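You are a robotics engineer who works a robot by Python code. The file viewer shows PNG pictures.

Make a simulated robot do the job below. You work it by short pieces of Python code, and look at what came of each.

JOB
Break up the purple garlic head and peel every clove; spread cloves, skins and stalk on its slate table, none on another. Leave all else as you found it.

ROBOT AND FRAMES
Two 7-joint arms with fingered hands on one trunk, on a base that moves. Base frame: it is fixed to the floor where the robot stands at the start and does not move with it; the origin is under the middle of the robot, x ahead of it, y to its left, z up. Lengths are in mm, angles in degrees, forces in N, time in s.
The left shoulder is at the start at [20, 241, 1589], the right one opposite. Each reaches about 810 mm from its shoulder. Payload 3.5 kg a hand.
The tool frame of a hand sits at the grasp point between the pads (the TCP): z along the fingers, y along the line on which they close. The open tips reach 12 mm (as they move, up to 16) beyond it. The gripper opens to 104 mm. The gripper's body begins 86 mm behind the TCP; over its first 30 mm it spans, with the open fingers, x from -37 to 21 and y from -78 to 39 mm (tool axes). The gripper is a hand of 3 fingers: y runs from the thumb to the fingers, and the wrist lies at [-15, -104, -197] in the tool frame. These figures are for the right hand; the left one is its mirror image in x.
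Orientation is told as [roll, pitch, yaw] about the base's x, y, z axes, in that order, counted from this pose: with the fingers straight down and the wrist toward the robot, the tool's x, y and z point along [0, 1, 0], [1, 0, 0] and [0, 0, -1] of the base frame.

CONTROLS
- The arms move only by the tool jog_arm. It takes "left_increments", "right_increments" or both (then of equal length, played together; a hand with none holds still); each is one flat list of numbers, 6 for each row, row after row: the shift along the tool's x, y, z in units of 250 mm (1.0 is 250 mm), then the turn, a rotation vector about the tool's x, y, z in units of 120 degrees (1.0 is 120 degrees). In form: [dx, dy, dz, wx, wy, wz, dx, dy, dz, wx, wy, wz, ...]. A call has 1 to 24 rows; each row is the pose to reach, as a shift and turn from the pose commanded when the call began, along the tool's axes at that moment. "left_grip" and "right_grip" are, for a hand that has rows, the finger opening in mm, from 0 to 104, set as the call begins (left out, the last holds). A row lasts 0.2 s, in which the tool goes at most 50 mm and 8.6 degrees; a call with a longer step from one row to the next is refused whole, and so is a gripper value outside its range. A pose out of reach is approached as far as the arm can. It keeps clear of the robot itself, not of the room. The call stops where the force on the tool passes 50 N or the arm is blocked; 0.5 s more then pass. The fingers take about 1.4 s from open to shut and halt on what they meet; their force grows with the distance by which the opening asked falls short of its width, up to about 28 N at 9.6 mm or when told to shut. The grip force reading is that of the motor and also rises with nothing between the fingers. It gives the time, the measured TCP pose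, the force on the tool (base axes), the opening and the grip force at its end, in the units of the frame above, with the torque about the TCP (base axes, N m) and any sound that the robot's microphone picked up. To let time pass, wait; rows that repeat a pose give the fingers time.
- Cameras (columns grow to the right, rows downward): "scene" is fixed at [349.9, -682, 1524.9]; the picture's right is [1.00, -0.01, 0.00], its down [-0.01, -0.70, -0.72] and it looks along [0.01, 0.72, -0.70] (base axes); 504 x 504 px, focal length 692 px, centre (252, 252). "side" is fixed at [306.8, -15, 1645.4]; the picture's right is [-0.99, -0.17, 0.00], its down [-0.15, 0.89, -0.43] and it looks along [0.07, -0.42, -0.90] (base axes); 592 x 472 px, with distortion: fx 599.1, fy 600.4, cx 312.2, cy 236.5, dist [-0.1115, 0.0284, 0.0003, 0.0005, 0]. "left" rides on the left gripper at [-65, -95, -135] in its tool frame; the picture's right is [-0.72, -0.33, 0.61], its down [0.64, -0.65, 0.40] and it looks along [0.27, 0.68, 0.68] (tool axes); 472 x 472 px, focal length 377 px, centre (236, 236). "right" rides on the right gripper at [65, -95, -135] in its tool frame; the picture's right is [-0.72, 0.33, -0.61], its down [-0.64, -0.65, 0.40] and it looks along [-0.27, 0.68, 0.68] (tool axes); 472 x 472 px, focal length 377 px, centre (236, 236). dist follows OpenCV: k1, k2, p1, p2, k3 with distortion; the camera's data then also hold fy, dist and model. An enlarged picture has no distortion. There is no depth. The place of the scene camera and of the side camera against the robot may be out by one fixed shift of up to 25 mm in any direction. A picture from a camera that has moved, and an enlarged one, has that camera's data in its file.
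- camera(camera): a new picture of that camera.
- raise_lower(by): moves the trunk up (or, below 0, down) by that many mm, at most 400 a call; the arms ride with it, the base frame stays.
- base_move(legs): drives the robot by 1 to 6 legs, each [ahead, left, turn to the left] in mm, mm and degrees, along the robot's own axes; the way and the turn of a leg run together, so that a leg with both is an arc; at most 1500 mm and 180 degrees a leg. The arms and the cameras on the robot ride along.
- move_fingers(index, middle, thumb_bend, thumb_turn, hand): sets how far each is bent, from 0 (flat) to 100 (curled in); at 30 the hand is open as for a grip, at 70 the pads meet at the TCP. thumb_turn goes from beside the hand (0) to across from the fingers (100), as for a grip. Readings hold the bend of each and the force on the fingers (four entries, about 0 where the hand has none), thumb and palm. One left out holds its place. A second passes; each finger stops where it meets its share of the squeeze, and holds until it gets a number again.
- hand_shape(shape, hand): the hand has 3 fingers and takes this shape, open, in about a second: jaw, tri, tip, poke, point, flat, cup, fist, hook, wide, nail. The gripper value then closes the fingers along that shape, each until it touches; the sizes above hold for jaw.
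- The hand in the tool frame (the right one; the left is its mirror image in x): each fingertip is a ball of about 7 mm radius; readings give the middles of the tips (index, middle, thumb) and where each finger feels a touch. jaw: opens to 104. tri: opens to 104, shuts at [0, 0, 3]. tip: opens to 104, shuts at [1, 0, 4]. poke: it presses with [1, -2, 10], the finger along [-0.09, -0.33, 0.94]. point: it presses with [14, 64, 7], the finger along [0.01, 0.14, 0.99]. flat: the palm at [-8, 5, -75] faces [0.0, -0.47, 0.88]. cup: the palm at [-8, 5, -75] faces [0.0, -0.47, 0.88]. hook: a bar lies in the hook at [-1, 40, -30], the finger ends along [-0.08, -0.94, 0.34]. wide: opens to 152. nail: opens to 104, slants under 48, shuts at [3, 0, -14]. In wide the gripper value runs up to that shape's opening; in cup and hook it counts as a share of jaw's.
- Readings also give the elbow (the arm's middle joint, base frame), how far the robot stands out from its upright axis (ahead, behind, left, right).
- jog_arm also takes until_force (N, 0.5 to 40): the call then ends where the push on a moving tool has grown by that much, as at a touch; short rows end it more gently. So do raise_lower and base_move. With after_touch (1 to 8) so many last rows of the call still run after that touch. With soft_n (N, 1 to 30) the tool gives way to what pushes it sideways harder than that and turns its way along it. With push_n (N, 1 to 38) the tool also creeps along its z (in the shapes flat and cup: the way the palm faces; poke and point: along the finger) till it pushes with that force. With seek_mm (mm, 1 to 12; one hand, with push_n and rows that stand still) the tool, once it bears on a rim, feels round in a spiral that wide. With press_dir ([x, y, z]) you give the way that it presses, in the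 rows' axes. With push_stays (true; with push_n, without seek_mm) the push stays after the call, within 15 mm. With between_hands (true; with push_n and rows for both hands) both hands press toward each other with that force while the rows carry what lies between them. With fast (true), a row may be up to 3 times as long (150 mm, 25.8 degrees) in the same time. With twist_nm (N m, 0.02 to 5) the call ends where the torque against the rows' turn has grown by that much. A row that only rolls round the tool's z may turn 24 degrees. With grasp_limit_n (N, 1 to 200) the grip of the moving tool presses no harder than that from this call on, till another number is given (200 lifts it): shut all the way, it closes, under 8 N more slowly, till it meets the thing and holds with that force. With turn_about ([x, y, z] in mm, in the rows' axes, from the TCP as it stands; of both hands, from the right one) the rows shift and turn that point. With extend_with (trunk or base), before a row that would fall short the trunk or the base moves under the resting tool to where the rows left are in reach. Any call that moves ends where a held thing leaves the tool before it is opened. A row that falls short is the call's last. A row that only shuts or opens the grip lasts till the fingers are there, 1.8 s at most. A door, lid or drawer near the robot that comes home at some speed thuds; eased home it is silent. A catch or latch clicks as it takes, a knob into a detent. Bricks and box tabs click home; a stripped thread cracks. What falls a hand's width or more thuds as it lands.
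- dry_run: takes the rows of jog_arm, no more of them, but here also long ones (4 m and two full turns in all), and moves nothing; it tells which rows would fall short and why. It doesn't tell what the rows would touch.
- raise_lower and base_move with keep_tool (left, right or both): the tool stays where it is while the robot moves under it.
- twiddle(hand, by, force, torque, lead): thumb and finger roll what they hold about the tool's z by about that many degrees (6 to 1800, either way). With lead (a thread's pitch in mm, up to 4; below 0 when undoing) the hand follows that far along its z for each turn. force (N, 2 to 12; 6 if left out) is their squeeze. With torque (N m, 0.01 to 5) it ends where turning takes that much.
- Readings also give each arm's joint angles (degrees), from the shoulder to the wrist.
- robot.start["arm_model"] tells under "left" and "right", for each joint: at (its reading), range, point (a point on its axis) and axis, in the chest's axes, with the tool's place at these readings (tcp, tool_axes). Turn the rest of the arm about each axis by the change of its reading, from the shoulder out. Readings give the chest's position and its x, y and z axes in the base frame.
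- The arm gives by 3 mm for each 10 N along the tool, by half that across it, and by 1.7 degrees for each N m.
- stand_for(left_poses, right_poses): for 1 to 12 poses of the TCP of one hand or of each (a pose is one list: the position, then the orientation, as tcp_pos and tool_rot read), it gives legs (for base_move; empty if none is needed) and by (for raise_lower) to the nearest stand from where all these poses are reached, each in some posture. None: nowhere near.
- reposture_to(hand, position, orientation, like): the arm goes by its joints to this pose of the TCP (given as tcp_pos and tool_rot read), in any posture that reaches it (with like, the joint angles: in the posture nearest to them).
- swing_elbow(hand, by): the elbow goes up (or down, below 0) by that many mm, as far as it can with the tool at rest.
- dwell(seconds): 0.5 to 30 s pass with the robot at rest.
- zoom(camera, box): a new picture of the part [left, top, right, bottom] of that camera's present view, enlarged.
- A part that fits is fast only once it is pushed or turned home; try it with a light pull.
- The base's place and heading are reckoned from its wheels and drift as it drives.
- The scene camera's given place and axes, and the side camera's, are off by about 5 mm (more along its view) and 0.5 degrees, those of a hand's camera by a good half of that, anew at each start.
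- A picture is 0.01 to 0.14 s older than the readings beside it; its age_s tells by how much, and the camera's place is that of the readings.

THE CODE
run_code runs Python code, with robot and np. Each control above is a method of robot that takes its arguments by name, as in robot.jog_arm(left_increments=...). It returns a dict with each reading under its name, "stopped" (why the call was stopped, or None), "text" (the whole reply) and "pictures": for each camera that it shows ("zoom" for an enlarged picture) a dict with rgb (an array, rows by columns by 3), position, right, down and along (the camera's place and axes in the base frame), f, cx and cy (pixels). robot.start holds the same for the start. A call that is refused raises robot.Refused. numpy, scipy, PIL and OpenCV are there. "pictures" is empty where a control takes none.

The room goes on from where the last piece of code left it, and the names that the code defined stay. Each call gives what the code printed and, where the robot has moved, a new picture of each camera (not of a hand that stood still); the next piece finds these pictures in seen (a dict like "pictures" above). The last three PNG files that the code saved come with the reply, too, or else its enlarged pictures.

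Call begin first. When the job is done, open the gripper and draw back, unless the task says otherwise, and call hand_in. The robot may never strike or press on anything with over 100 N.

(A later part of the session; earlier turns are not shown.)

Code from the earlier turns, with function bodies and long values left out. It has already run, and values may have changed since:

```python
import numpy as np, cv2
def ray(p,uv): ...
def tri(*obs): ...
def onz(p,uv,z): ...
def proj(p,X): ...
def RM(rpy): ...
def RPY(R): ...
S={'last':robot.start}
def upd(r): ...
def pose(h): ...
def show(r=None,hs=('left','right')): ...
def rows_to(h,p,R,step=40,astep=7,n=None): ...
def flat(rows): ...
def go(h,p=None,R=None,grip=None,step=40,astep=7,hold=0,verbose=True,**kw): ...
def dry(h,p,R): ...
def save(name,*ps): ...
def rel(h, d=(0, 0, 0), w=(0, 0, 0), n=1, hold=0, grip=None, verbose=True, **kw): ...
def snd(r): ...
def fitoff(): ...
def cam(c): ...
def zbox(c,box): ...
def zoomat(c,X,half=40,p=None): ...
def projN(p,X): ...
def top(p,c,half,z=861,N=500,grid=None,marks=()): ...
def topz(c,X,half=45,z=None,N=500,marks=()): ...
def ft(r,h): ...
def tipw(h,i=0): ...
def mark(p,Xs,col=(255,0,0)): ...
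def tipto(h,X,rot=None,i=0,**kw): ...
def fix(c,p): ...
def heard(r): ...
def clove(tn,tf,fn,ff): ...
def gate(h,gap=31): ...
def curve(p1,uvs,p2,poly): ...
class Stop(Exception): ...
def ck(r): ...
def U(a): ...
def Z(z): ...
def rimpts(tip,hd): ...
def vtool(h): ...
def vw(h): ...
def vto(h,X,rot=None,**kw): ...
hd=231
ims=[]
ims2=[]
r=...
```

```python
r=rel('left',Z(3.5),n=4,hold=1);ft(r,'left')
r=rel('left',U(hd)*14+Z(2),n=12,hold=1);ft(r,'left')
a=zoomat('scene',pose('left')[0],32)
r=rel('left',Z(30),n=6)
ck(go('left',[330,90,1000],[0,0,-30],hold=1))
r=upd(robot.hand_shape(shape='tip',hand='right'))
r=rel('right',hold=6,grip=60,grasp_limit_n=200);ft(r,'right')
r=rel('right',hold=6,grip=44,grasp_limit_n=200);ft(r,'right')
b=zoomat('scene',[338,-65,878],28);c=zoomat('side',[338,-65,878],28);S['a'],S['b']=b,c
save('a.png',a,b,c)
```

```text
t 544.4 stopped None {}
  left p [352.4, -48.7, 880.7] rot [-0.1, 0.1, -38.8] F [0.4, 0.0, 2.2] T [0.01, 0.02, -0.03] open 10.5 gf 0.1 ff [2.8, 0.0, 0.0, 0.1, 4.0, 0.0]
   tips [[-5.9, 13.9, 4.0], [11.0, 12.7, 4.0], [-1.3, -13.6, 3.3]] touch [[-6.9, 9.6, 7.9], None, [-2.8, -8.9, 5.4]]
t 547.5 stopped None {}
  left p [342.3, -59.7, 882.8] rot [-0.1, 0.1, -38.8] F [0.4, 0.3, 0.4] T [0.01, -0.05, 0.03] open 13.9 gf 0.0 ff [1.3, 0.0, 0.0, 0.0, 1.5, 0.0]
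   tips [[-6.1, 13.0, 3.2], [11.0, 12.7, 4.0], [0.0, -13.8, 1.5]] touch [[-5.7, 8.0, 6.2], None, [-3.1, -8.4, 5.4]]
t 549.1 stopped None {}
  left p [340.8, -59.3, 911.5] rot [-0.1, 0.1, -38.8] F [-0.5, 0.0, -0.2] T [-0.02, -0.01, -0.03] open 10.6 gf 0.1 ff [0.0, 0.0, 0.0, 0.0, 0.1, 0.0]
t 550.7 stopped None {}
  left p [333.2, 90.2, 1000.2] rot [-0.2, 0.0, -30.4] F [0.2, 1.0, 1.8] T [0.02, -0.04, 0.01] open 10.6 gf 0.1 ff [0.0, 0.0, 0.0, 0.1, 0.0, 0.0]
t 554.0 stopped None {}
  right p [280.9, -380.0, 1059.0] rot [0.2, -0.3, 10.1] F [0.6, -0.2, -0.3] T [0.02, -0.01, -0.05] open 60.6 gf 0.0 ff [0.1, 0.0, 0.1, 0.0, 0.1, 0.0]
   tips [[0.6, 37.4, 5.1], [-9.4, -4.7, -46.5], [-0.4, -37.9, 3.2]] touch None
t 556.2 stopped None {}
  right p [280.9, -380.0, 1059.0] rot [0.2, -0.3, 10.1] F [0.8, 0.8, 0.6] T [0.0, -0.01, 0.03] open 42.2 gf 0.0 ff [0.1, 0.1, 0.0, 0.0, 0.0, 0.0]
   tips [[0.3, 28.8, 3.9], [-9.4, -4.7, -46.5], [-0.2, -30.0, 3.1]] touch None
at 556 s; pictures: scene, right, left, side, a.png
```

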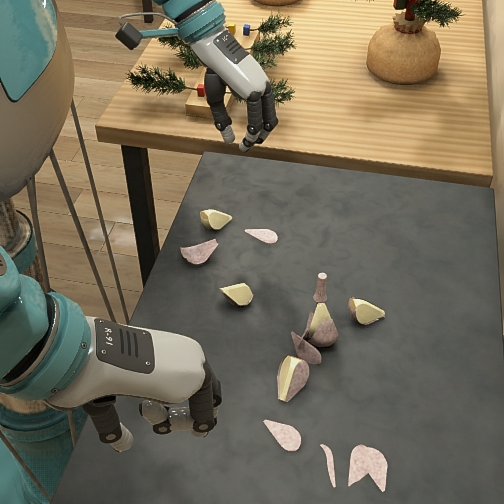

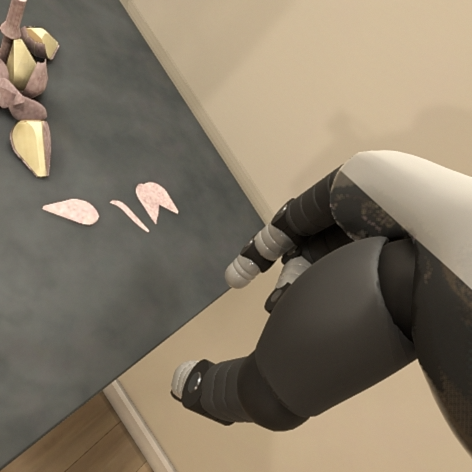

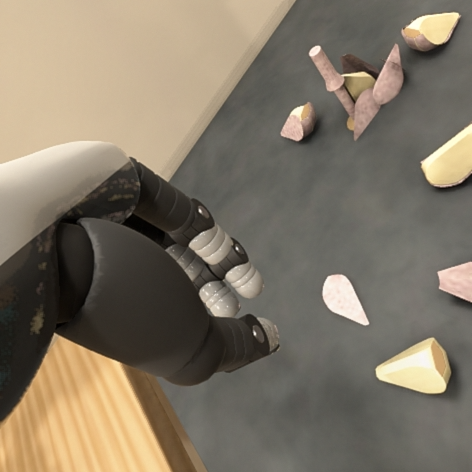

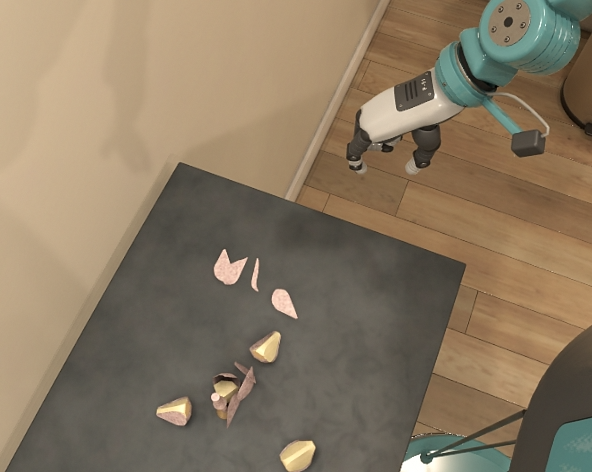

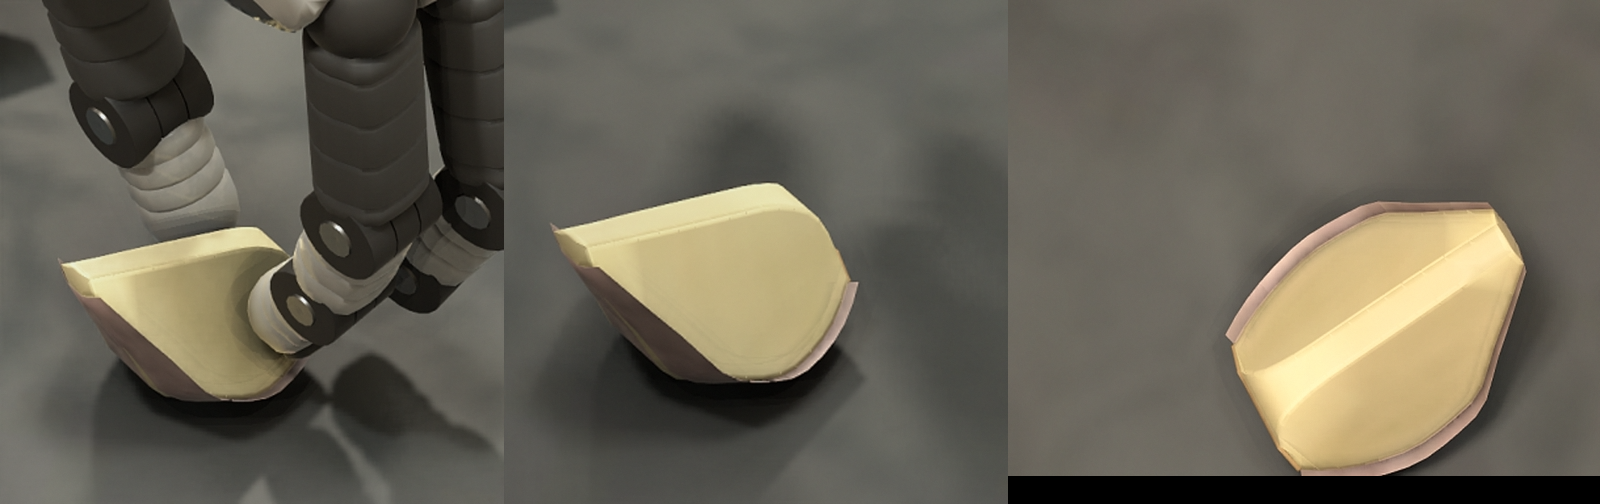

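```python
a,b=S['a'],S['b']
tn=tri((a,(89,266)),(b,(484,210)));tf=tri((a,(54,231)),(b,(516,266)));fn=tri((a,(344,279)),(b,(225,345)))
print(tn,tf,fn)
rt=tri((a,(275,185)),(b,(256,398)));print('ridge foot end',rt)
ff=onz(b,(292,468),fn[0][2]);print(ff)
T=(tn[0]+tf[0])/2;F=(fn[0]+ff)/2;print(T,F,np.linalg.norm(T-F),np.degrees(np.arctan2((T-F)[1],(T-F)[0])),np.degrees(np.arcsin((T-F)[2]/np.linalg.norm(T-F))))
```

```text
(array([315.2, -87.7, 901.4]), array([0.3, 0.3])) (array([309.8, -81. , 901.1]), array([0.8, 0.8])) (array([350.1, -65.6, 874.2]), array([0.3, 0.3]))
ridge foot end (array([342. , -58.4, 886.2]), array([1.3, 1.3]))
[336.9 -50.7 874.2]
[312.5 -84.4 901.3] [343.5 -58.1 874.2] 48.78799507707062 -139.77263085783395 33.64896652899921
at 556 s; pictures: none, as the robot has not moved
```

```python
ax=(T-F)/np.linalg.norm(T-F)
up=np.cross(np.cross(ax,[0,0,1]),ax);up/=np.linalg.norm(up)
th=T+7*ax; ix=F+3*up-7*ax
mid=(th+ix)/2;dv=ix-th;el=np.degrees(np.arcsin(-dv[2]/np.linalg.norm(dv)));psi=np.degrees(np.arctan2(dv[1],dv[0]))
rot=[0,el,psi];R=RM(rot);print(th,ix,mid,el,psi,R[:,1],dv/np.linalg.norm(dv))
G=mid-R@np.array([0,0,4.])
dry('right',G,R)
ck(go('right',[300,-200,1010],[0,15,25],grip=57))
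ck(go('right',G-R[:,2]*30+Z(10),R,hold=2));ft(S['last'],'right')
p=zoomat('right',mid,110)
save('a.png',mark(p,[T,F,tn[0],tf[0],fn[0],ff]),zoomat('scene',mid,45))
```

```text
[308.1 -88.1 905.1] [349.2 -53.3 872.8] [328.7 -70.7 889. ] 30.913464050435614 40.22736914216603 [ 0.7  0.6 -0.5] [ 0.7  0.6 -0.5]
every row is in reach
right fingertips at the last pose, as now bent (base frame): [[347.0, -55.0, 874.0], [351.0, -63.0, 934.0], [309.0, -87.0, 905.0]]
t 557.9 stopped None {}
  right p [301.0, -200.6, 1008.7] rot [-0.1, 15.4, 25.2] F [-0.6, -0.3, 0.6] T [-0.01, -0.01, -0.02] open 57.3 gf 0.0 ff [0.0, 0.0, 0.0, 0.1, 0.0, 0.1]
t 559.8 stopped None {}
  right p [342.2, -59.1, 930.8] rot [0.0, 30.6, 40.1] F [0.4, -1.0, -0.9] T [0.0, -0.01, 0.01] open 57.3 gf 0.0 ff [0.0, 0.0, 0.1, 0.0, 0.0, 0.0]
   tips [[-0.2, 36.5, 4.2], [-9.4, -4.7, -46.5], [0.1, -36.9, 2.5]] touch None
at 560 s; pictures: scene, right, side, a.png
```

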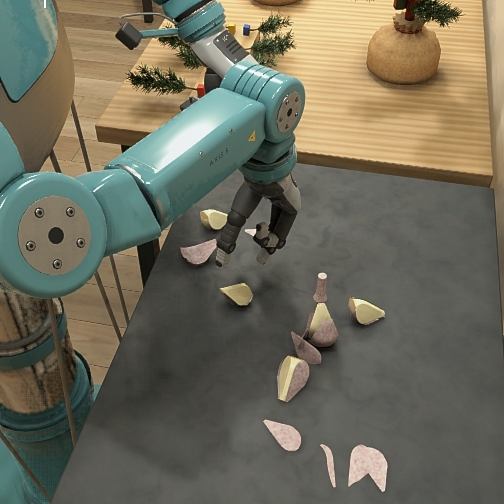

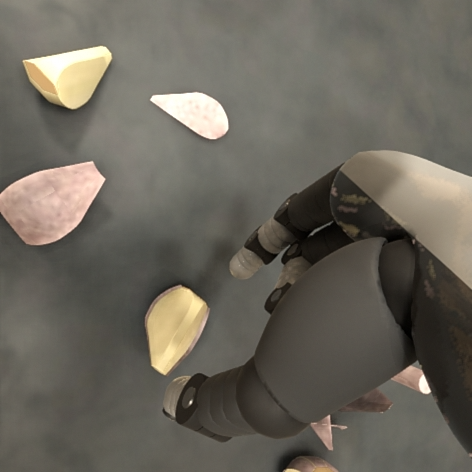

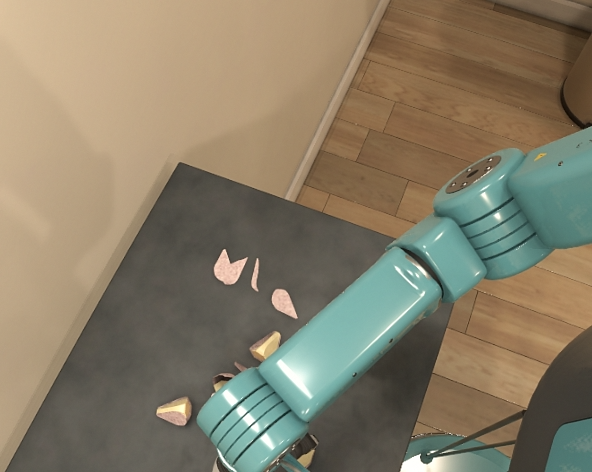

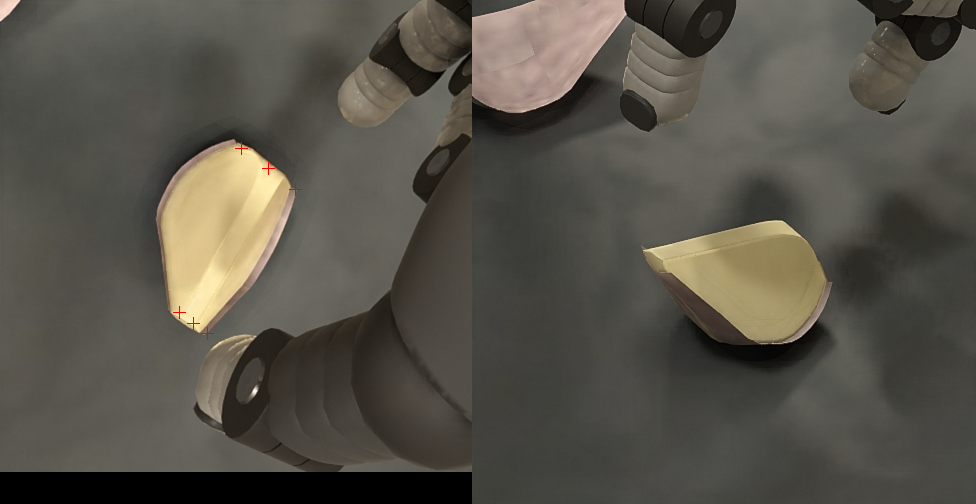

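```python
def fine(h,p,R=None,tol=0.8,n=3,**kw):
    # repeat small corrections until the measured TCP is near p
    for i in range(n):
        e=np.array(p,float)-np.array(S['last'][h+'_tcp_pos'])
        if np.linalg.norm(e)<tol:break
        r=rel(h,e,n=1,hold=1,verbose=False,**kw)
        if r['stopped']:break
    show(S['last'],h);return S['last']
G2=G-R[:,1]*1.0+np.array([-0.6,0.6,0])
r=go('right',G2-R[:,2]*12,R,step=6,until_force=3)
r=go('right',G2,R,step=2,hold=1,until_force=3);ft(r,'right');print(G2,[tipw('right',i) for i in (0,2)])
p=zoomat('right',mid,100)
save('a.png',mark(p,[T,F]),zoomat('scene',mid,36))
```

```text
t 561.4 stopped None {}
  right p [331.6, -66.2, 902.2] rot [0.0, 30.6, 40.1] F [0.3, -1.0, 0.1] T [0.04, 0.0, 0.0] open 57.3 gf 0.0 ff [0.1, 0.0, 0.0, 0.0, 0.1, 0.0]
t 563.0 stopped None {}
  right p [329.9, -67.4, 894.3] rot [-0.4, 30.9, 39.8] F [-0.3, -0.2, 1.0] T [-0.01, 0.02, 0.01] open 57.3 gf 0.1 ff [0.0, 0.0, 0.0, 0.1, 0.0, 0.0]
   tips [[-0.2, 36.5, 4.2], [-9.4, -4.7, -46.5], [0.1, -36.9, 2.5]] touch None
[329.  -69.4 892.9] [array([352.5, -48.9, 872. ]), array([304.5, -88.4, 911.1])]
at 563 s; pictures: scene, right, side, a.png
```

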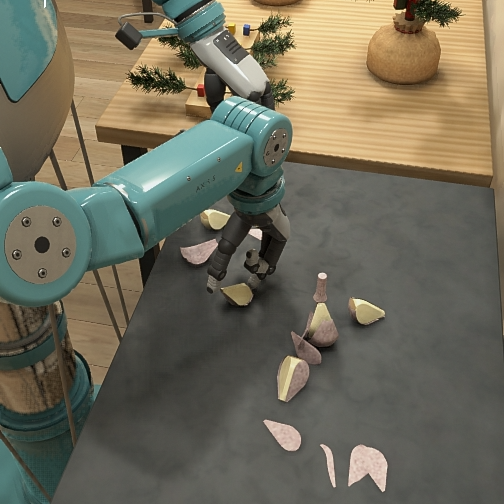

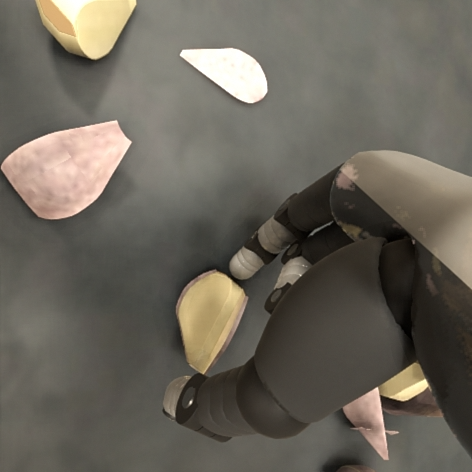

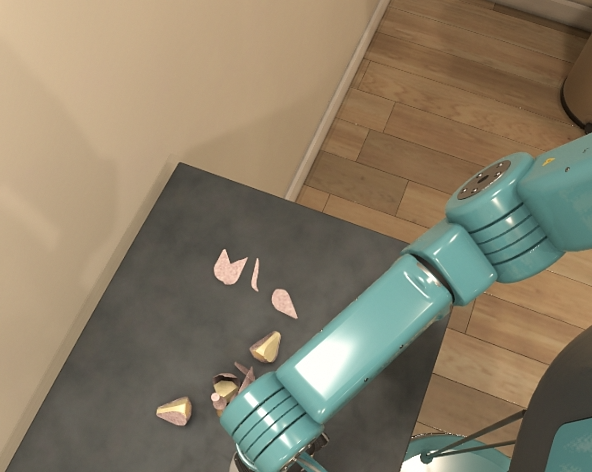

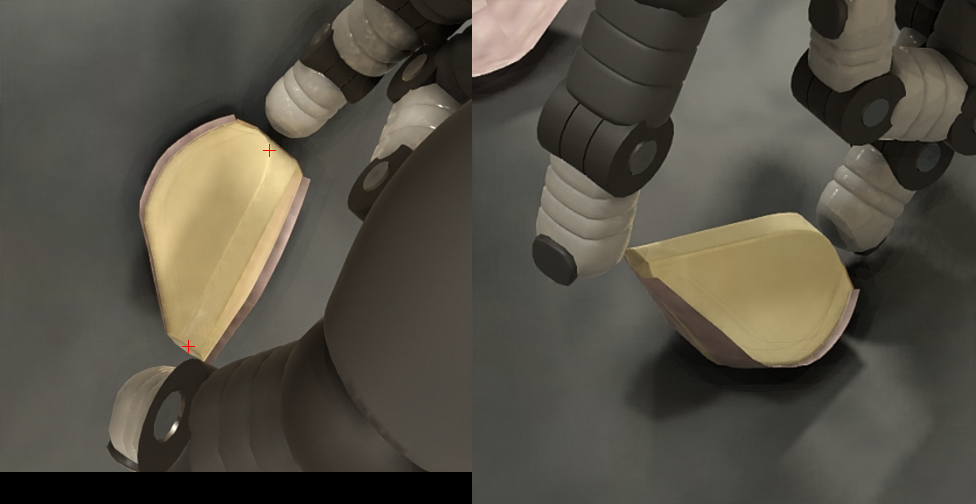

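```python
r=rel('right',R[:,2]*2.5-R[:,1]*1.0,w=-2*U(psi+90),n=2,hold=1,until_force=3);print([tipw('right',i) for i in (0,2)],th,ix)
r=rel('right',hold=6,grip=38,grasp_limit_n=4);ft(r,'right');print(heard(r))
save('a.png',zoomat('right',mid,100),zoomat('scene',mid,36))
```

```text
t 563.8 stopped None {}
  right p [328.6, -69.6, 891.2] rot [0.0, 28.9, 40.3] F [-0.7, 0.7, 0.3] T [0.02, 0.0, 0.0] open 57.3 gf 0.0 ff [0.1, 0.0, 0.1, 0.1, 0.0, 0.0]
[array([351.6, -50.4, 869.9]), array([303. , -91.2, 906.8])] [308.1 -88.1 905.1] [349.2 -53.3 872.8]
t 566.0 stopped None {}
  right p [329.0, -69.4, 891.3] rot [0.0, 28.9, 40.3] F [-0.6, 0.1, 0.4] T [0.04, 0.04, -0.01] open 37.2 gf 0.1 ff [0.1, 0.0, 0.1, 0.1, 0.0, 0.0]
   tips [[0.0, 26.7, 4.0], [-9.4, -4.7, -46.5], [0.4, -27.2, 3.3]] touch None
None
at 566 s; pictures: scene, right, side, a.png
```

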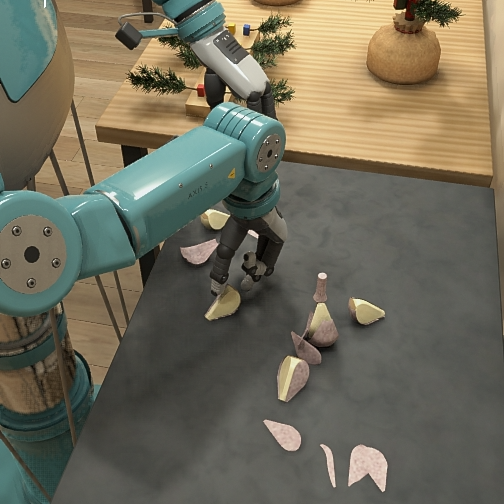

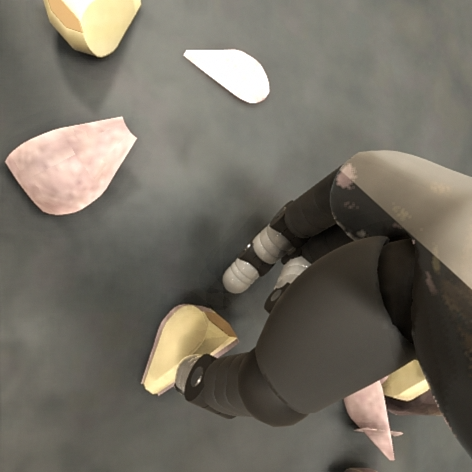

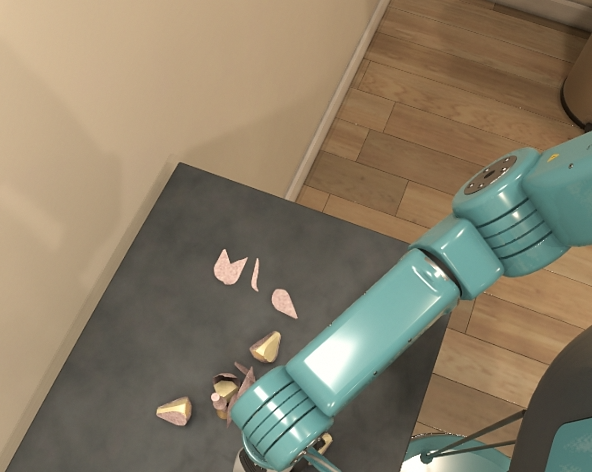

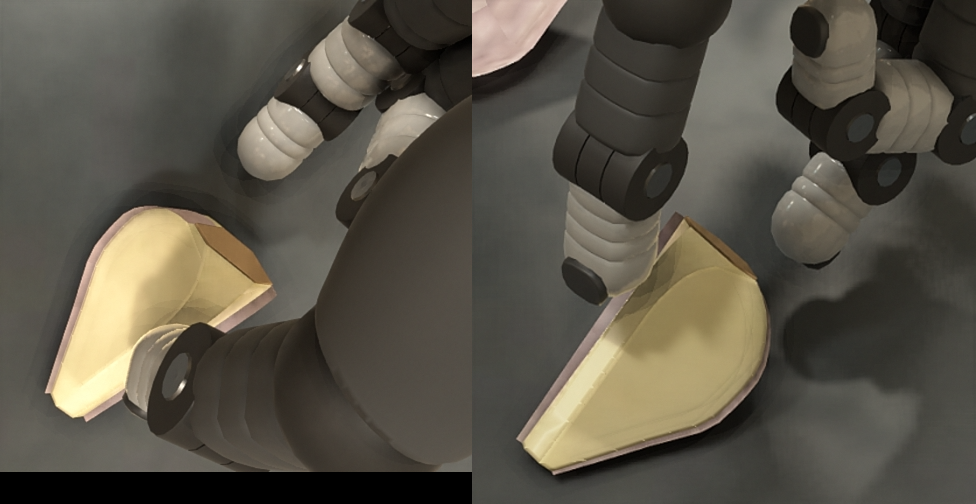

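```python
ck(rel('right',(0,0,50),n=4))
ck(go('right',[300,-330,1030],[0,0,20],grip=44))
ck(go('left',[385,-30,975],[0,0,-75],hold=1,grip=90))
p=cam('left')
save('a.png',zoomat('left',[318,-88,878],42,p),zoomat('left',[396,-192,878],30,p))
save('b.png',zoomat('scene',[485,-98,878],24),zoomat('side',[485,-98,878],24))
save('c.png',zoomat('side',[315,-90,878],24),zoomat('side',[394,-197,878],24))
```

```text
t 567.1 stopped None {}
  right p [328.1, -67.8, 943.7] rot [0.0, 28.9, 40.5] F [0.3, -0.4, -0.4] T [-0.01, 0.0, 0.01] open 37.2 gf 0.1 ff [0.0, 0.0, 0.1, 0.1, 0.0, 0.2]
t 569.0 stopped None {}
  right p [300.2, -332.3, 1030.9] rot [-0.1, 0.4, 19.9] F [0.1, 0.1, -0.7] T [0.02, 0.0, 0.0] open 43.2 gf 0.0 ff [0.1, 0.0, 0.0, 0.1, 0.0, 0.1]
t 570.9 stopped None {}
  left p [385.2, -29.4, 974.8] rot [0.3, -0.2, -74.9] F [0.1, 0.2, -0.5] T [0.0, 0.0, 0.01] open 91.7 gf 0.0 ff [0.1, 0.0, 0.1, 0.0, 0.1, 0.0]
at 571 s; pictures: scene, right, left, side, a.png, b.png, c.png
```

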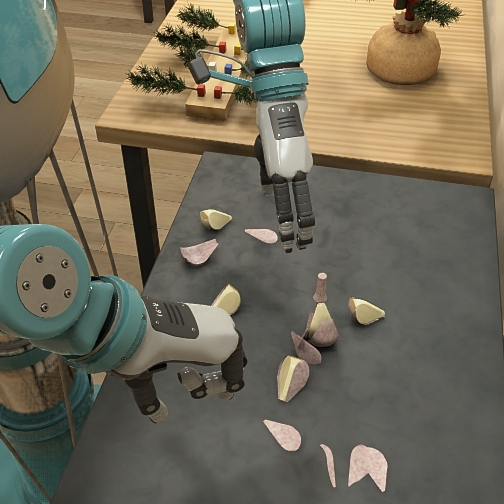

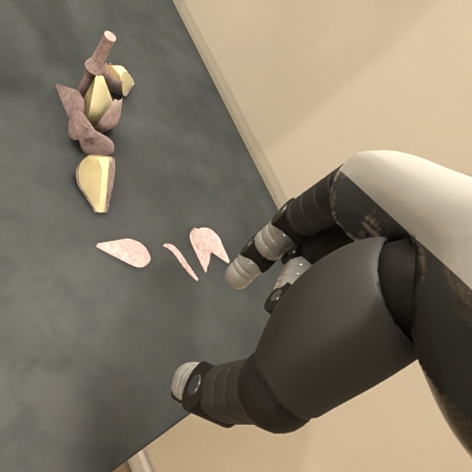

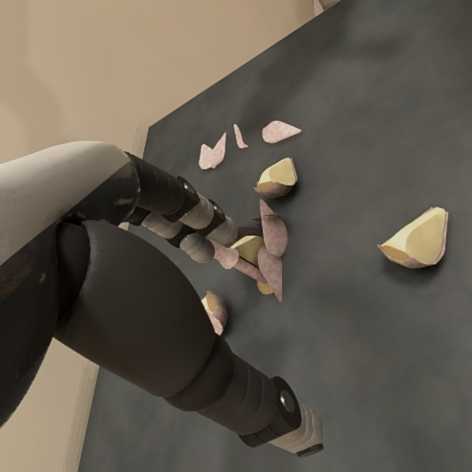

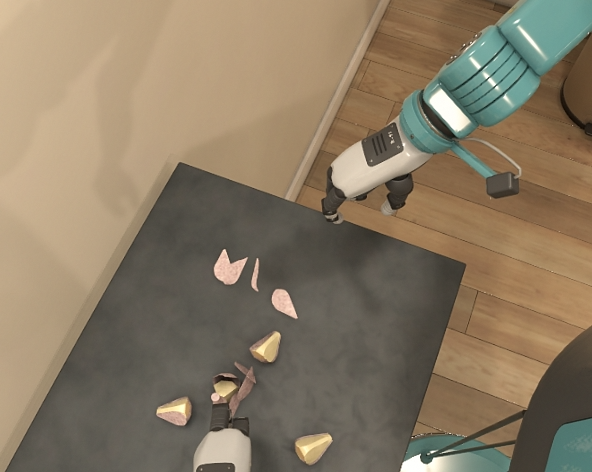

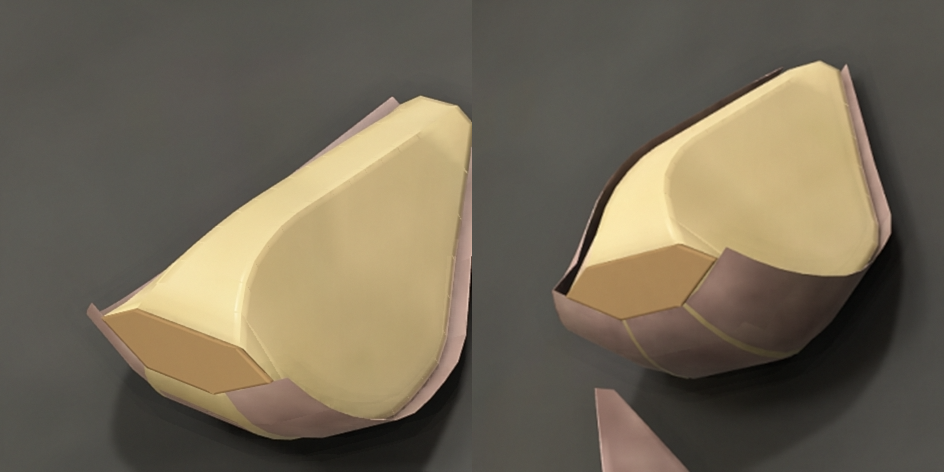

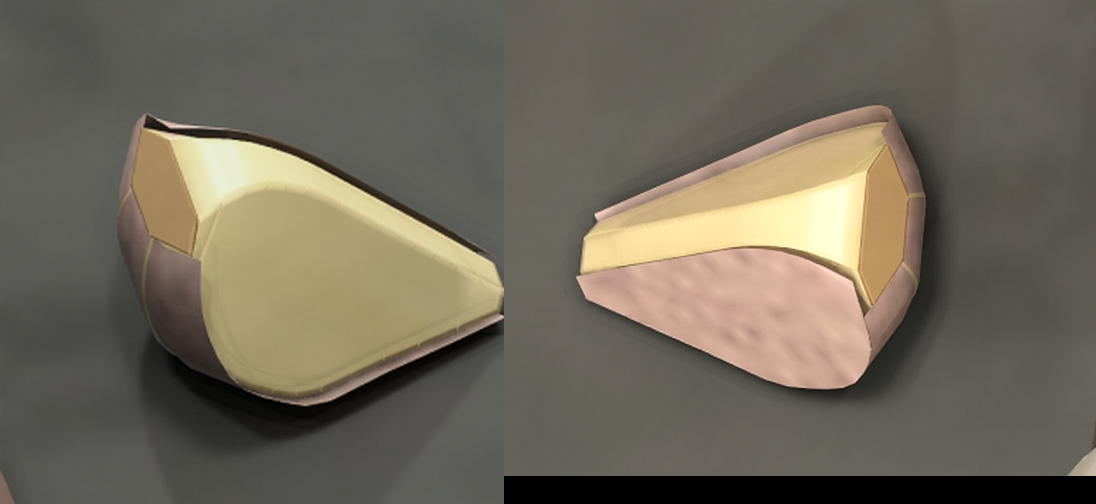

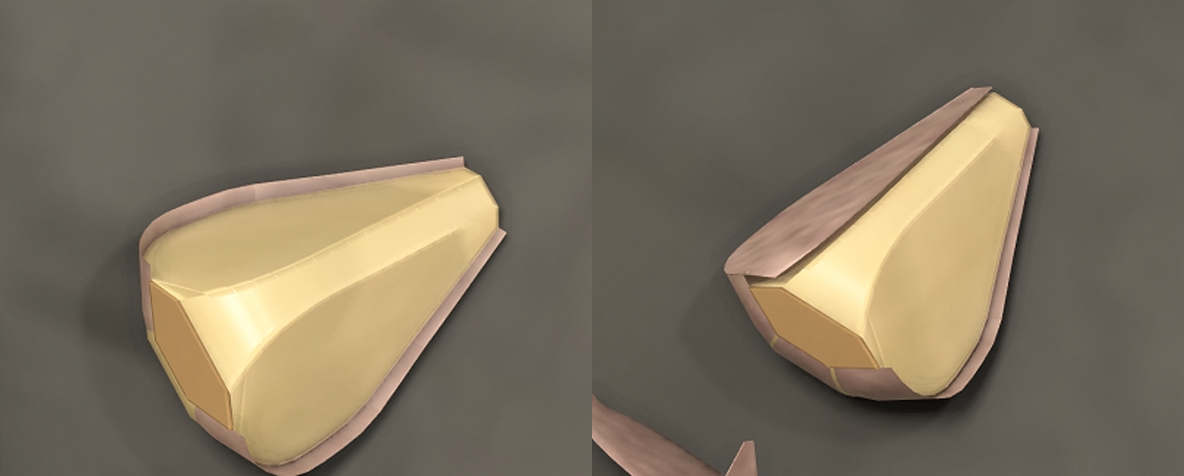

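```python
ck(go('left',[340,60,1000],[0,0,-30],hold=1))
ck(go('right',[290,-380,1050],[0,0,10],grip=0))
save('b.png',topz('scene',[315,-90,868],40),topz('side',[315,-90,868],40))
```

```text
t 572.8 stopped None {}
  left p [338.6, 60.2, 1000.6] rot [-0.2, 0.1, -29.6] F [0.1, 0.8, -0.3] T [0.0, 0.03, 0.02] open 91.7 gf 0.1 ff [0.1, 0.0, 0.0, 0.0, 0.0, 0.1]
t 573.8 stopped None {}
  right p [288.4, -379.8, 1050.5] rot [-0.1, -0.2, 9.8] F [-0.1, 0.5, 0.0] T [-0.03, 0.0, -0.04] open 23.5 gf 0.0 ff [0.1, 0.0, 0.0, 0.0, 0.1, 0.0]
at 574 s; pictures: scene, right, left, side, b.png
```

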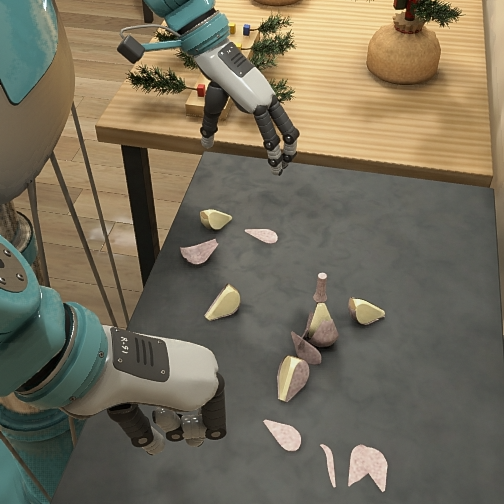

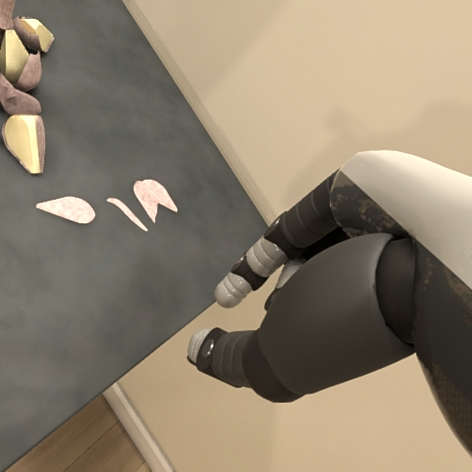

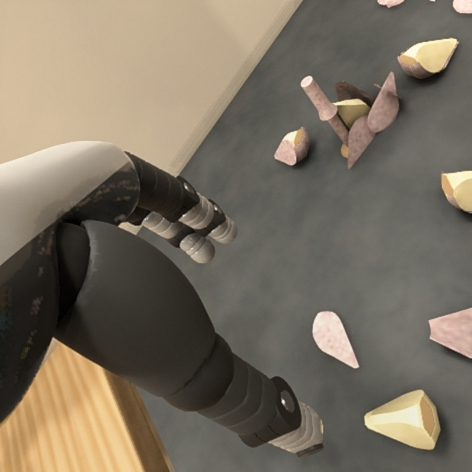

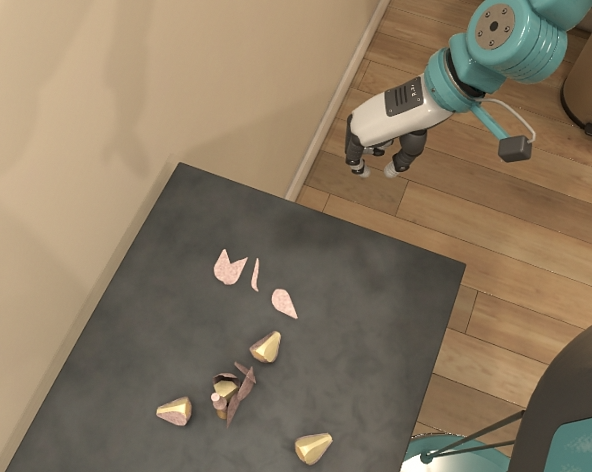

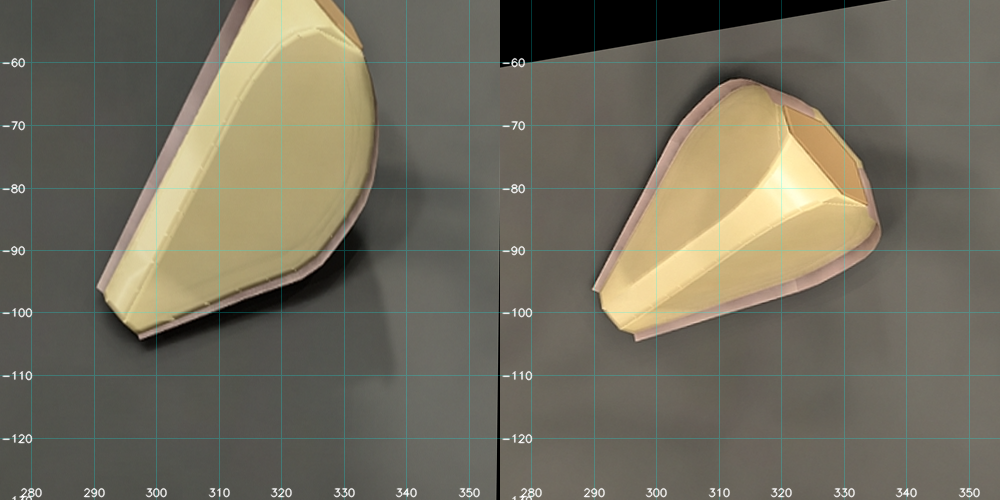

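```python
tip=np.array([293.6,-100.3,0]);hd=218.5;psi=hd+90-360
P=tip-U(hd)*35.5
ck(go('left',[380,130,1040],[0,0,-20],hold=1))
dry('right',P+Z(879),[0,0,psi]);dry('right',P+Z(879),[0,0,psi+12])
```

```text
t 575.7 stopped None {}
  left p [381.0, 128.6, 1040.0] rot [-0.2, 0.2, -20.3] F [0.2, 0.8, 0.0] T [-0.02, -0.01, 0.01] open 91.7 gf 0.0 ff [0.0, 0.1, 0.1, 0.0, 0.1, 0.1]
every row is in reach
right fingertips at the last pose, as now bent (base frame): [[326.0, -81.0, 876.0], [312.0, -79.0, 935.0], [319.0, -73.0, 877.0]]
every row is in reach
right fingertips at the last pose, as now bent (base frame): [[327.0, -80.0, 876.0], [313.0, -81.0, 935.0], [318.0, -73.0, 877.0]]
at 576 s; pictures: scene, right, left, side
```

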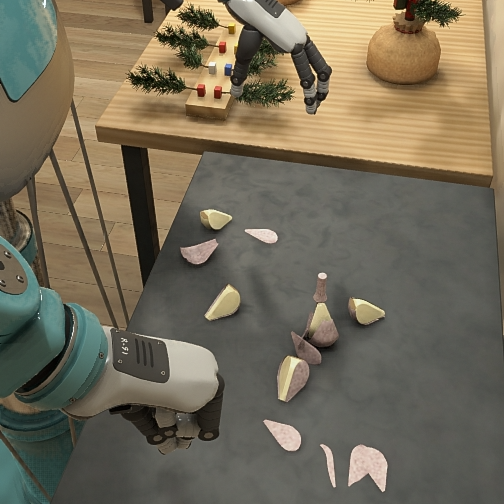

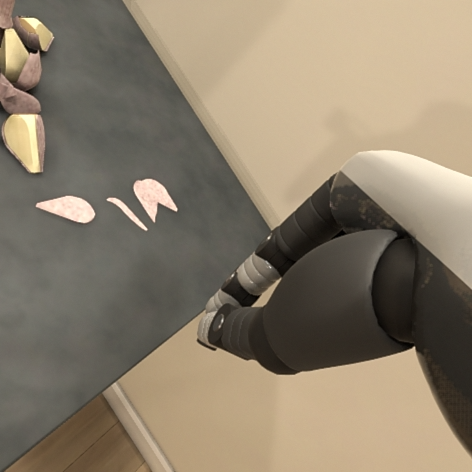

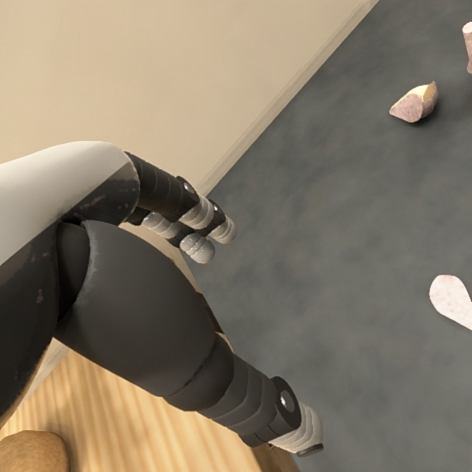

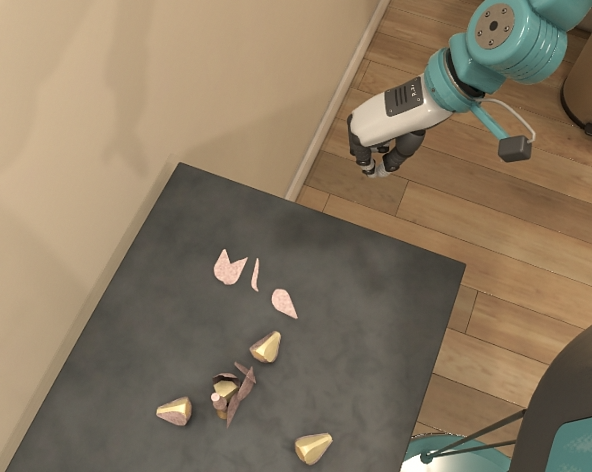

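```python
ck(go('right',[315,-110,960],[0,0,-40],grip=46,grasp_limit_n=200))
ck(go('right',P+Z(910),[0,0,psi],hold=1))
r=ck(go('right',P+Z(877),[0,0,psi],step=6,hold=1,until_force=3));ft(r,'right')
a=zoomat('right',P+Z(877),90);b=zoomat('scene',P+Z(877),32)
r=rel('right',hold=6,grip=20,grasp_limit_n=2);ft(r,'right');print(heard(r))
save('a.png',mark(a,rimpts(tip,hd)),b)
save('b.png',zoomat('right',P+Z(877),90),zoomat('scene',P+Z(877),32))
```

```text
t 578.0 stopped None {}
  right p [314.6, -110.1, 961.1] rot [0.0, 0.3, -39.7] F [-0.1, -0.1, -0.2] T [0.0, -0.02, 0.01] open 44.2 gf 0.0 ff [0.0, 0.0, 0.1, 0.0, 0.0, 0.0]
t 579.1 stopped None {}
  right p [322.3, -77.4, 911.9] rot [0.0, -0.2, -51.7] F [-0.1, 0.2, 0.3] T [-0.03, 0.0, 0.03] open 44.2 gf 0.0 ff [0.0, 0.0, 0.0, 0.1, 0.1, 0.1]
t 581.0 stopped None {}
  right p [321.4, -77.1, 874.5] rot [0.0, -0.1, -51.7] F [-0.1, -0.4, -0.7] T [-0.02, 0.01, 0.02] open 44.2 gf 0.0 ff [0.1, 0.0, 0.1, 0.0, 0.0, 0.1]
   tips [[-0.3, 30.1, 4.4], [-8.5, -3.9, -46.8], [0.3, -31.6, 3.2]] touch None
t 583.0 stopped None {}
  right p [321.5, -77.1, 874.9] rot [0.0, -0.1, -51.7] F [0.5, -0.2, 1.2] T [-0.01, -0.01, 0.01] open 26.5 gf 2.0 ff [1.2, 0.1, 0.0, 0.1, 1.0, 0.0]
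   tips [[0.0, 17.6, 4.8], [-8.5, -3.8, -51.2], [0.4, -20.8, 3.1]] touch [[0.5, 15.6, 8.3], None, [1.3, -15.6, 7.3]]
None
at 583 s; pictures: scene, right, side, a.png, b.png
```

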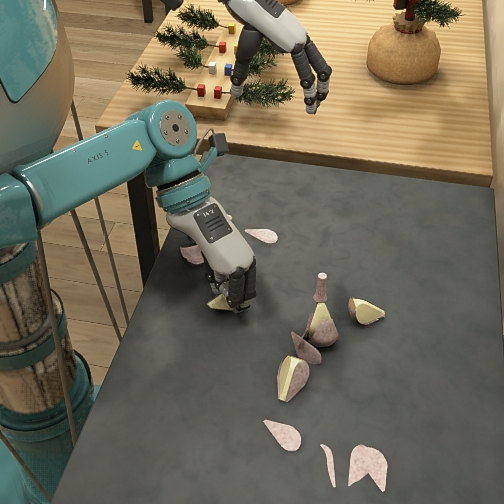

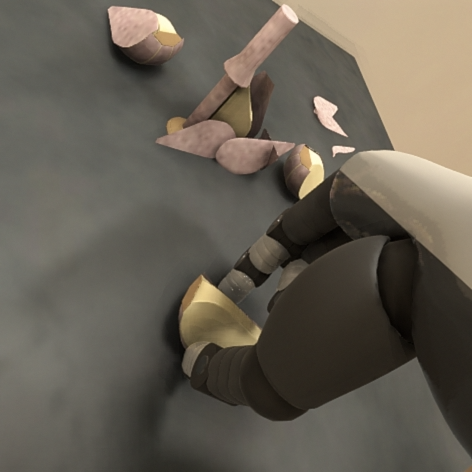

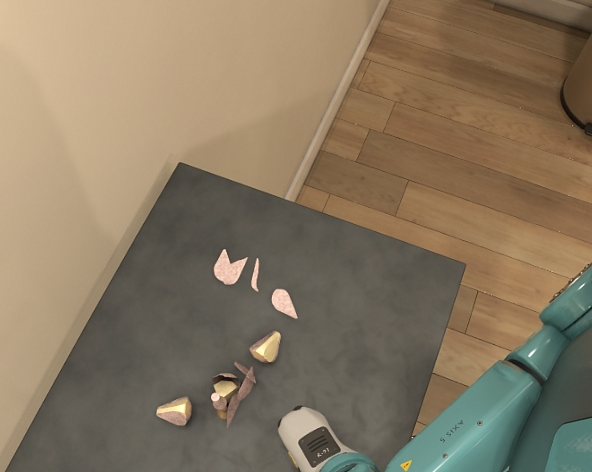

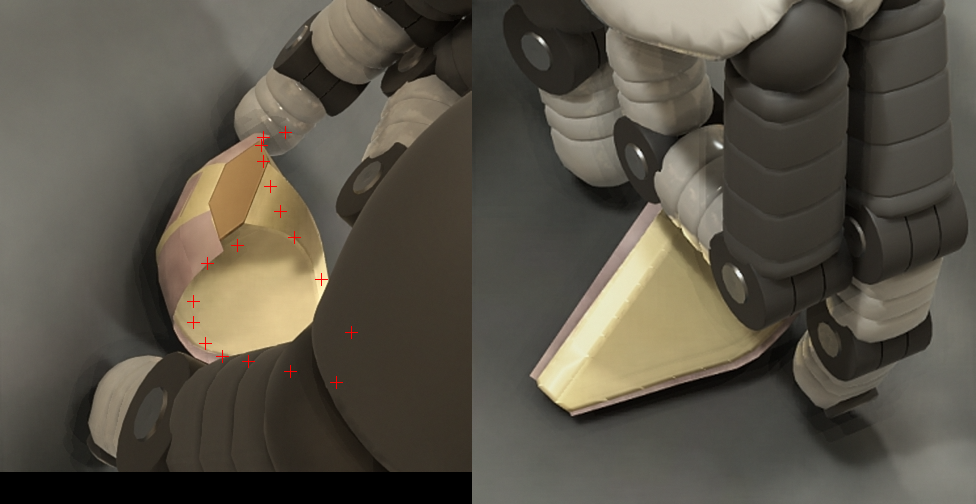

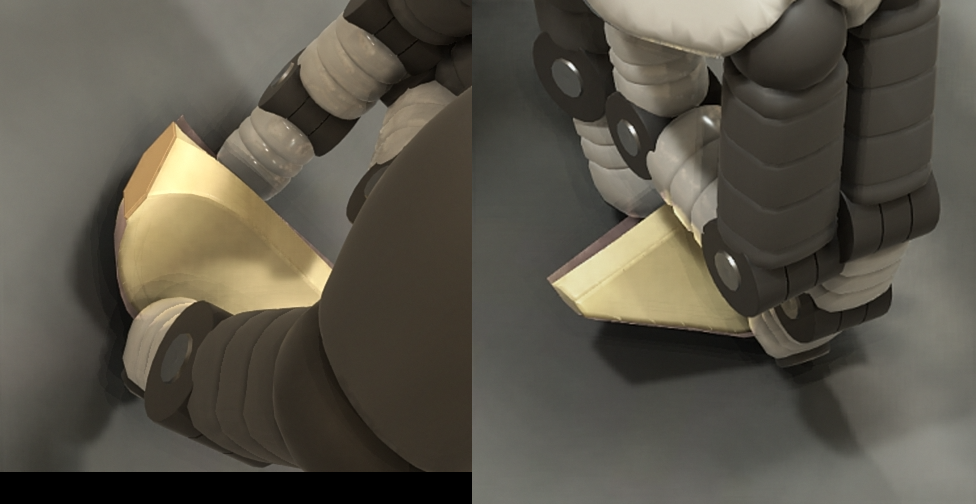

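```python
r=go('right',[322,-95,875.5],[0,0,5],step=3,astep=4,hold=1);ft(r,'right')
r=rel('right',hold=5,grip=46)
ck(rel('right',(0,0,40),n=5))
ck(go('right',[290,-380,1050],[0,0,10]))
a=zoomat('scene',[320,-105,878],28); b=zoomat('side',[320,-105,878],28)
S['a'],S['b']=a,b
save('a.png',a,b)
```

```text
t 586.3 stopped None {}
  right p [323.0, -96.3, 875.9] rot [-0.1, -0.3, 5.1] F [0.8, -0.5, 0.3] T [0.02, -0.02, 0.02] open 26.3 gf 2.0 ff [0.7, 0.1, 0.0, 0.1, 0.6, 0.1]
   tips [[0.0, 17.6, 4.8], [-8.5, -3.8, -51.2], [-0.6, -20.4, 2.3]] touch [[2.7, 12.9, 6.8], None, [2.7, -13.2, 5.8]]
t 588.6 stopped None {}
  right p [322.9, -96.1, 875.8] rot [-0.1, -0.3, 5.0] F [0.3, 0.0, 0.2] T [0.0, -0.01, -0.03] open 46.0 gf 0.0 ff [0.1, 0.0, 0.0, 0.2, 0.0, 0.0]
t 590.1 stopped None {}
  right p [322.4, -95.0, 915.9] rot [-0.1, -0.3, 5.0] F [-0.5, 0.5, 0.0] T [-0.01, 0.03, 0.01] open 46.0 gf 0.0 ff [0.0, 0.1, 0.0, 0.1, 0.0, 0.0]
t 592.2 stopped None {}
  right p [292.7, -381.5, 1046.0] rot [0.2, 0.1, 10.0] F [-0.6, 0.2, 0.0] T [-0.01, 0.0, 0.03] open 46.0 gf 0.0 ff [0.0, 0.0, 0.0, 0.1, 0.1, 0.0]
at 592 s; pictures: scene, right, side, a.png
```

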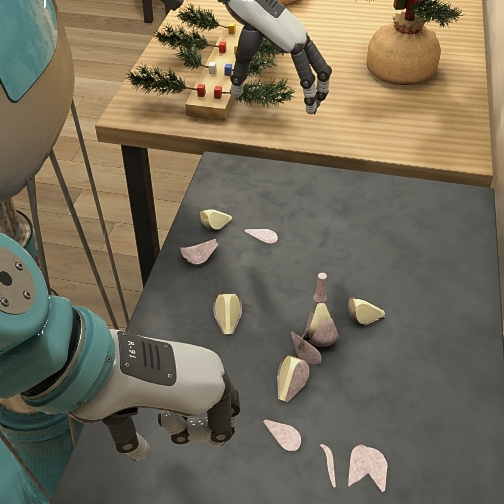

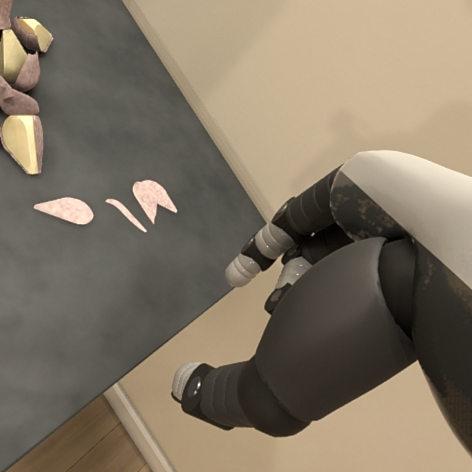

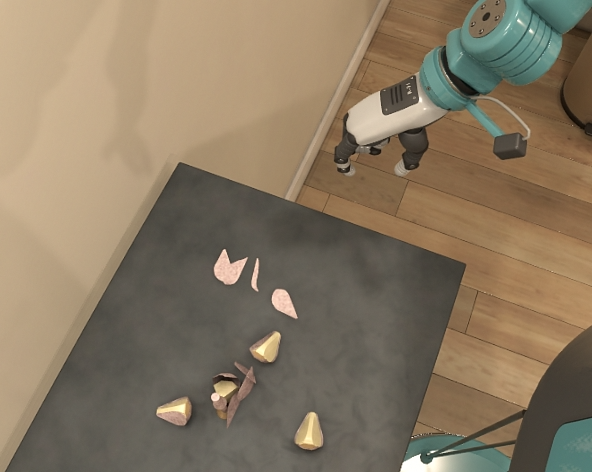

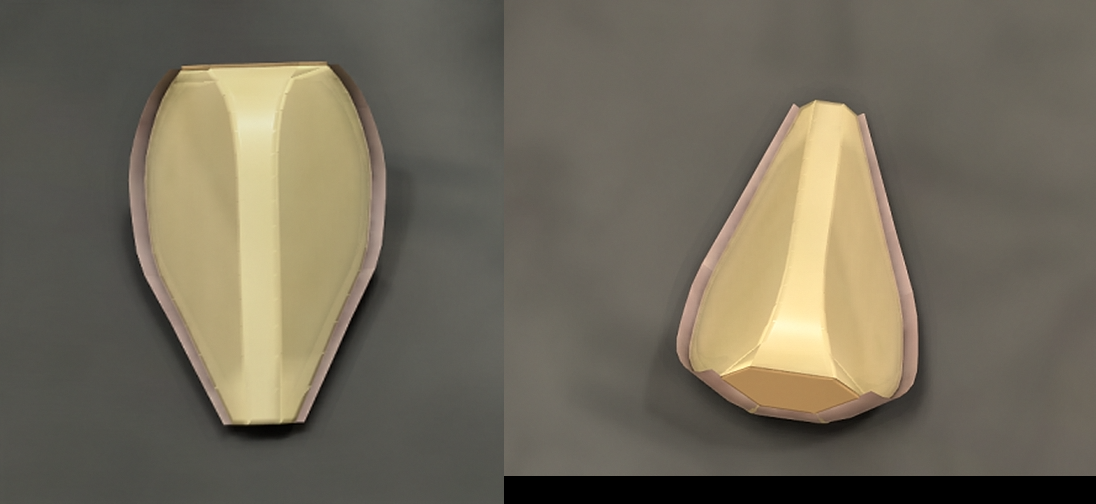

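```python
a,b=S['a'],S['b']
tipc,footc,u,ang=clove(tri((a,(304,423)),(b,(290,104))),tri((a,(223,425)),(b,(359,114))),tri((a,(332,68)),(b,(215,376))),tri((a,(180,68)),(b,(357,399))))
print('top edge',tri((a,(293,69)),(b,(247,365))),tri((a,(210,69)),(b,(331,378))))
print('flesh tip top',tri((a,(283,421)),(b,(310,100))),tri((a,(248,421)),(b,(340,104))))
hd=ang;tip=tipc*[1,1,0]
def lengthwise(tip,hd,h,dv=-8.0,zv=870.3,el=21):
    R=RM([0,el,hd]);V=tip-U(hd)*dv+Z(zv)
    return V,R
V,R=lengthwise(tip,hd,'left')
r=upd(robot.hand_shape(shape='jaw',hand='left'))
ck(go('left',[335,-40,990],[0,10,-70],grip=53,grasp_limit_n=200,hold=2))
dry('left',V-R@vtool('left'),R)
ck(vto('left',V+Z(32),[0,21,hd],hold=2));ft(S['last'],'left')
save('a.png',mark(zoomat('left',tip-U(hd)*20+Z(880),100),[tipc,footc]),zoomat('scene',tip-U(hd)*20+Z(885),40))
```

```text
(array([ 325.9, -125.4,  867.9]), array([0.3, 0.3]))
(array([ 315.2, -125.7,  868. ]), array([0.1, 0.1]))
(array([329.5, -82.3, 891.6]), array([0.5, 0.5]))
(array([308.7, -82.6, 892.2]), array([0.5, 0.5]))
tip [ 320.6 -125.6  868. ] foot [319.1 -82.4 891.9] dir -88.03820211121275 len 49.359582937856835 elev -29.012865419310476
top edge (array([324.7, -84.3, 893.8]), array([0.1, 0.1])) (array([312.9, -84.6, 894.1]), array([0.5, 0.5]))
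flesh tip top (array([ 323.1, -126.3,  869.4]), array([0.3, 0.3])) (array([ 318.4, -126.4,  869.7]), array([0.3, 0.3]))
t 595.2 stopped None {}
  left p [335.9, -40.5, 988.1] rot [0.4, 10.1, -69.8] F [1.0, 0.2, 0.6] T [-0.01, -0.02, 0.04] open 51.2 gf 0.1 ff [0.0, 0.0, 0.0, 0.0, 0.1, 0.1]
every row is in reach
left fingertips at the last pose, as now bent (base frame): [[312.0, -133.0, 871.0], [329.0, -134.0, 871.0], [316.0, -71.0, 896.0]]
t 596.6 stopped None {}
  left p [317.3, -104.5, 918.1] rot [-0.3, 20.9, -88.1] F [-0.9, -1.0, 0.0] T [0.0, 0.01, 0.01] open 51.2 gf 0.1 ff [0.1, 0.0, 0.1, 0.0, 0.1, 0.0]
   tips [[-5.7, 33.4, 4.2], [11.0, 33.9, 4.0], [0.3, -34.4, 2.9]] touch None
at 597 s; pictures: scene, left, side, a.png
```

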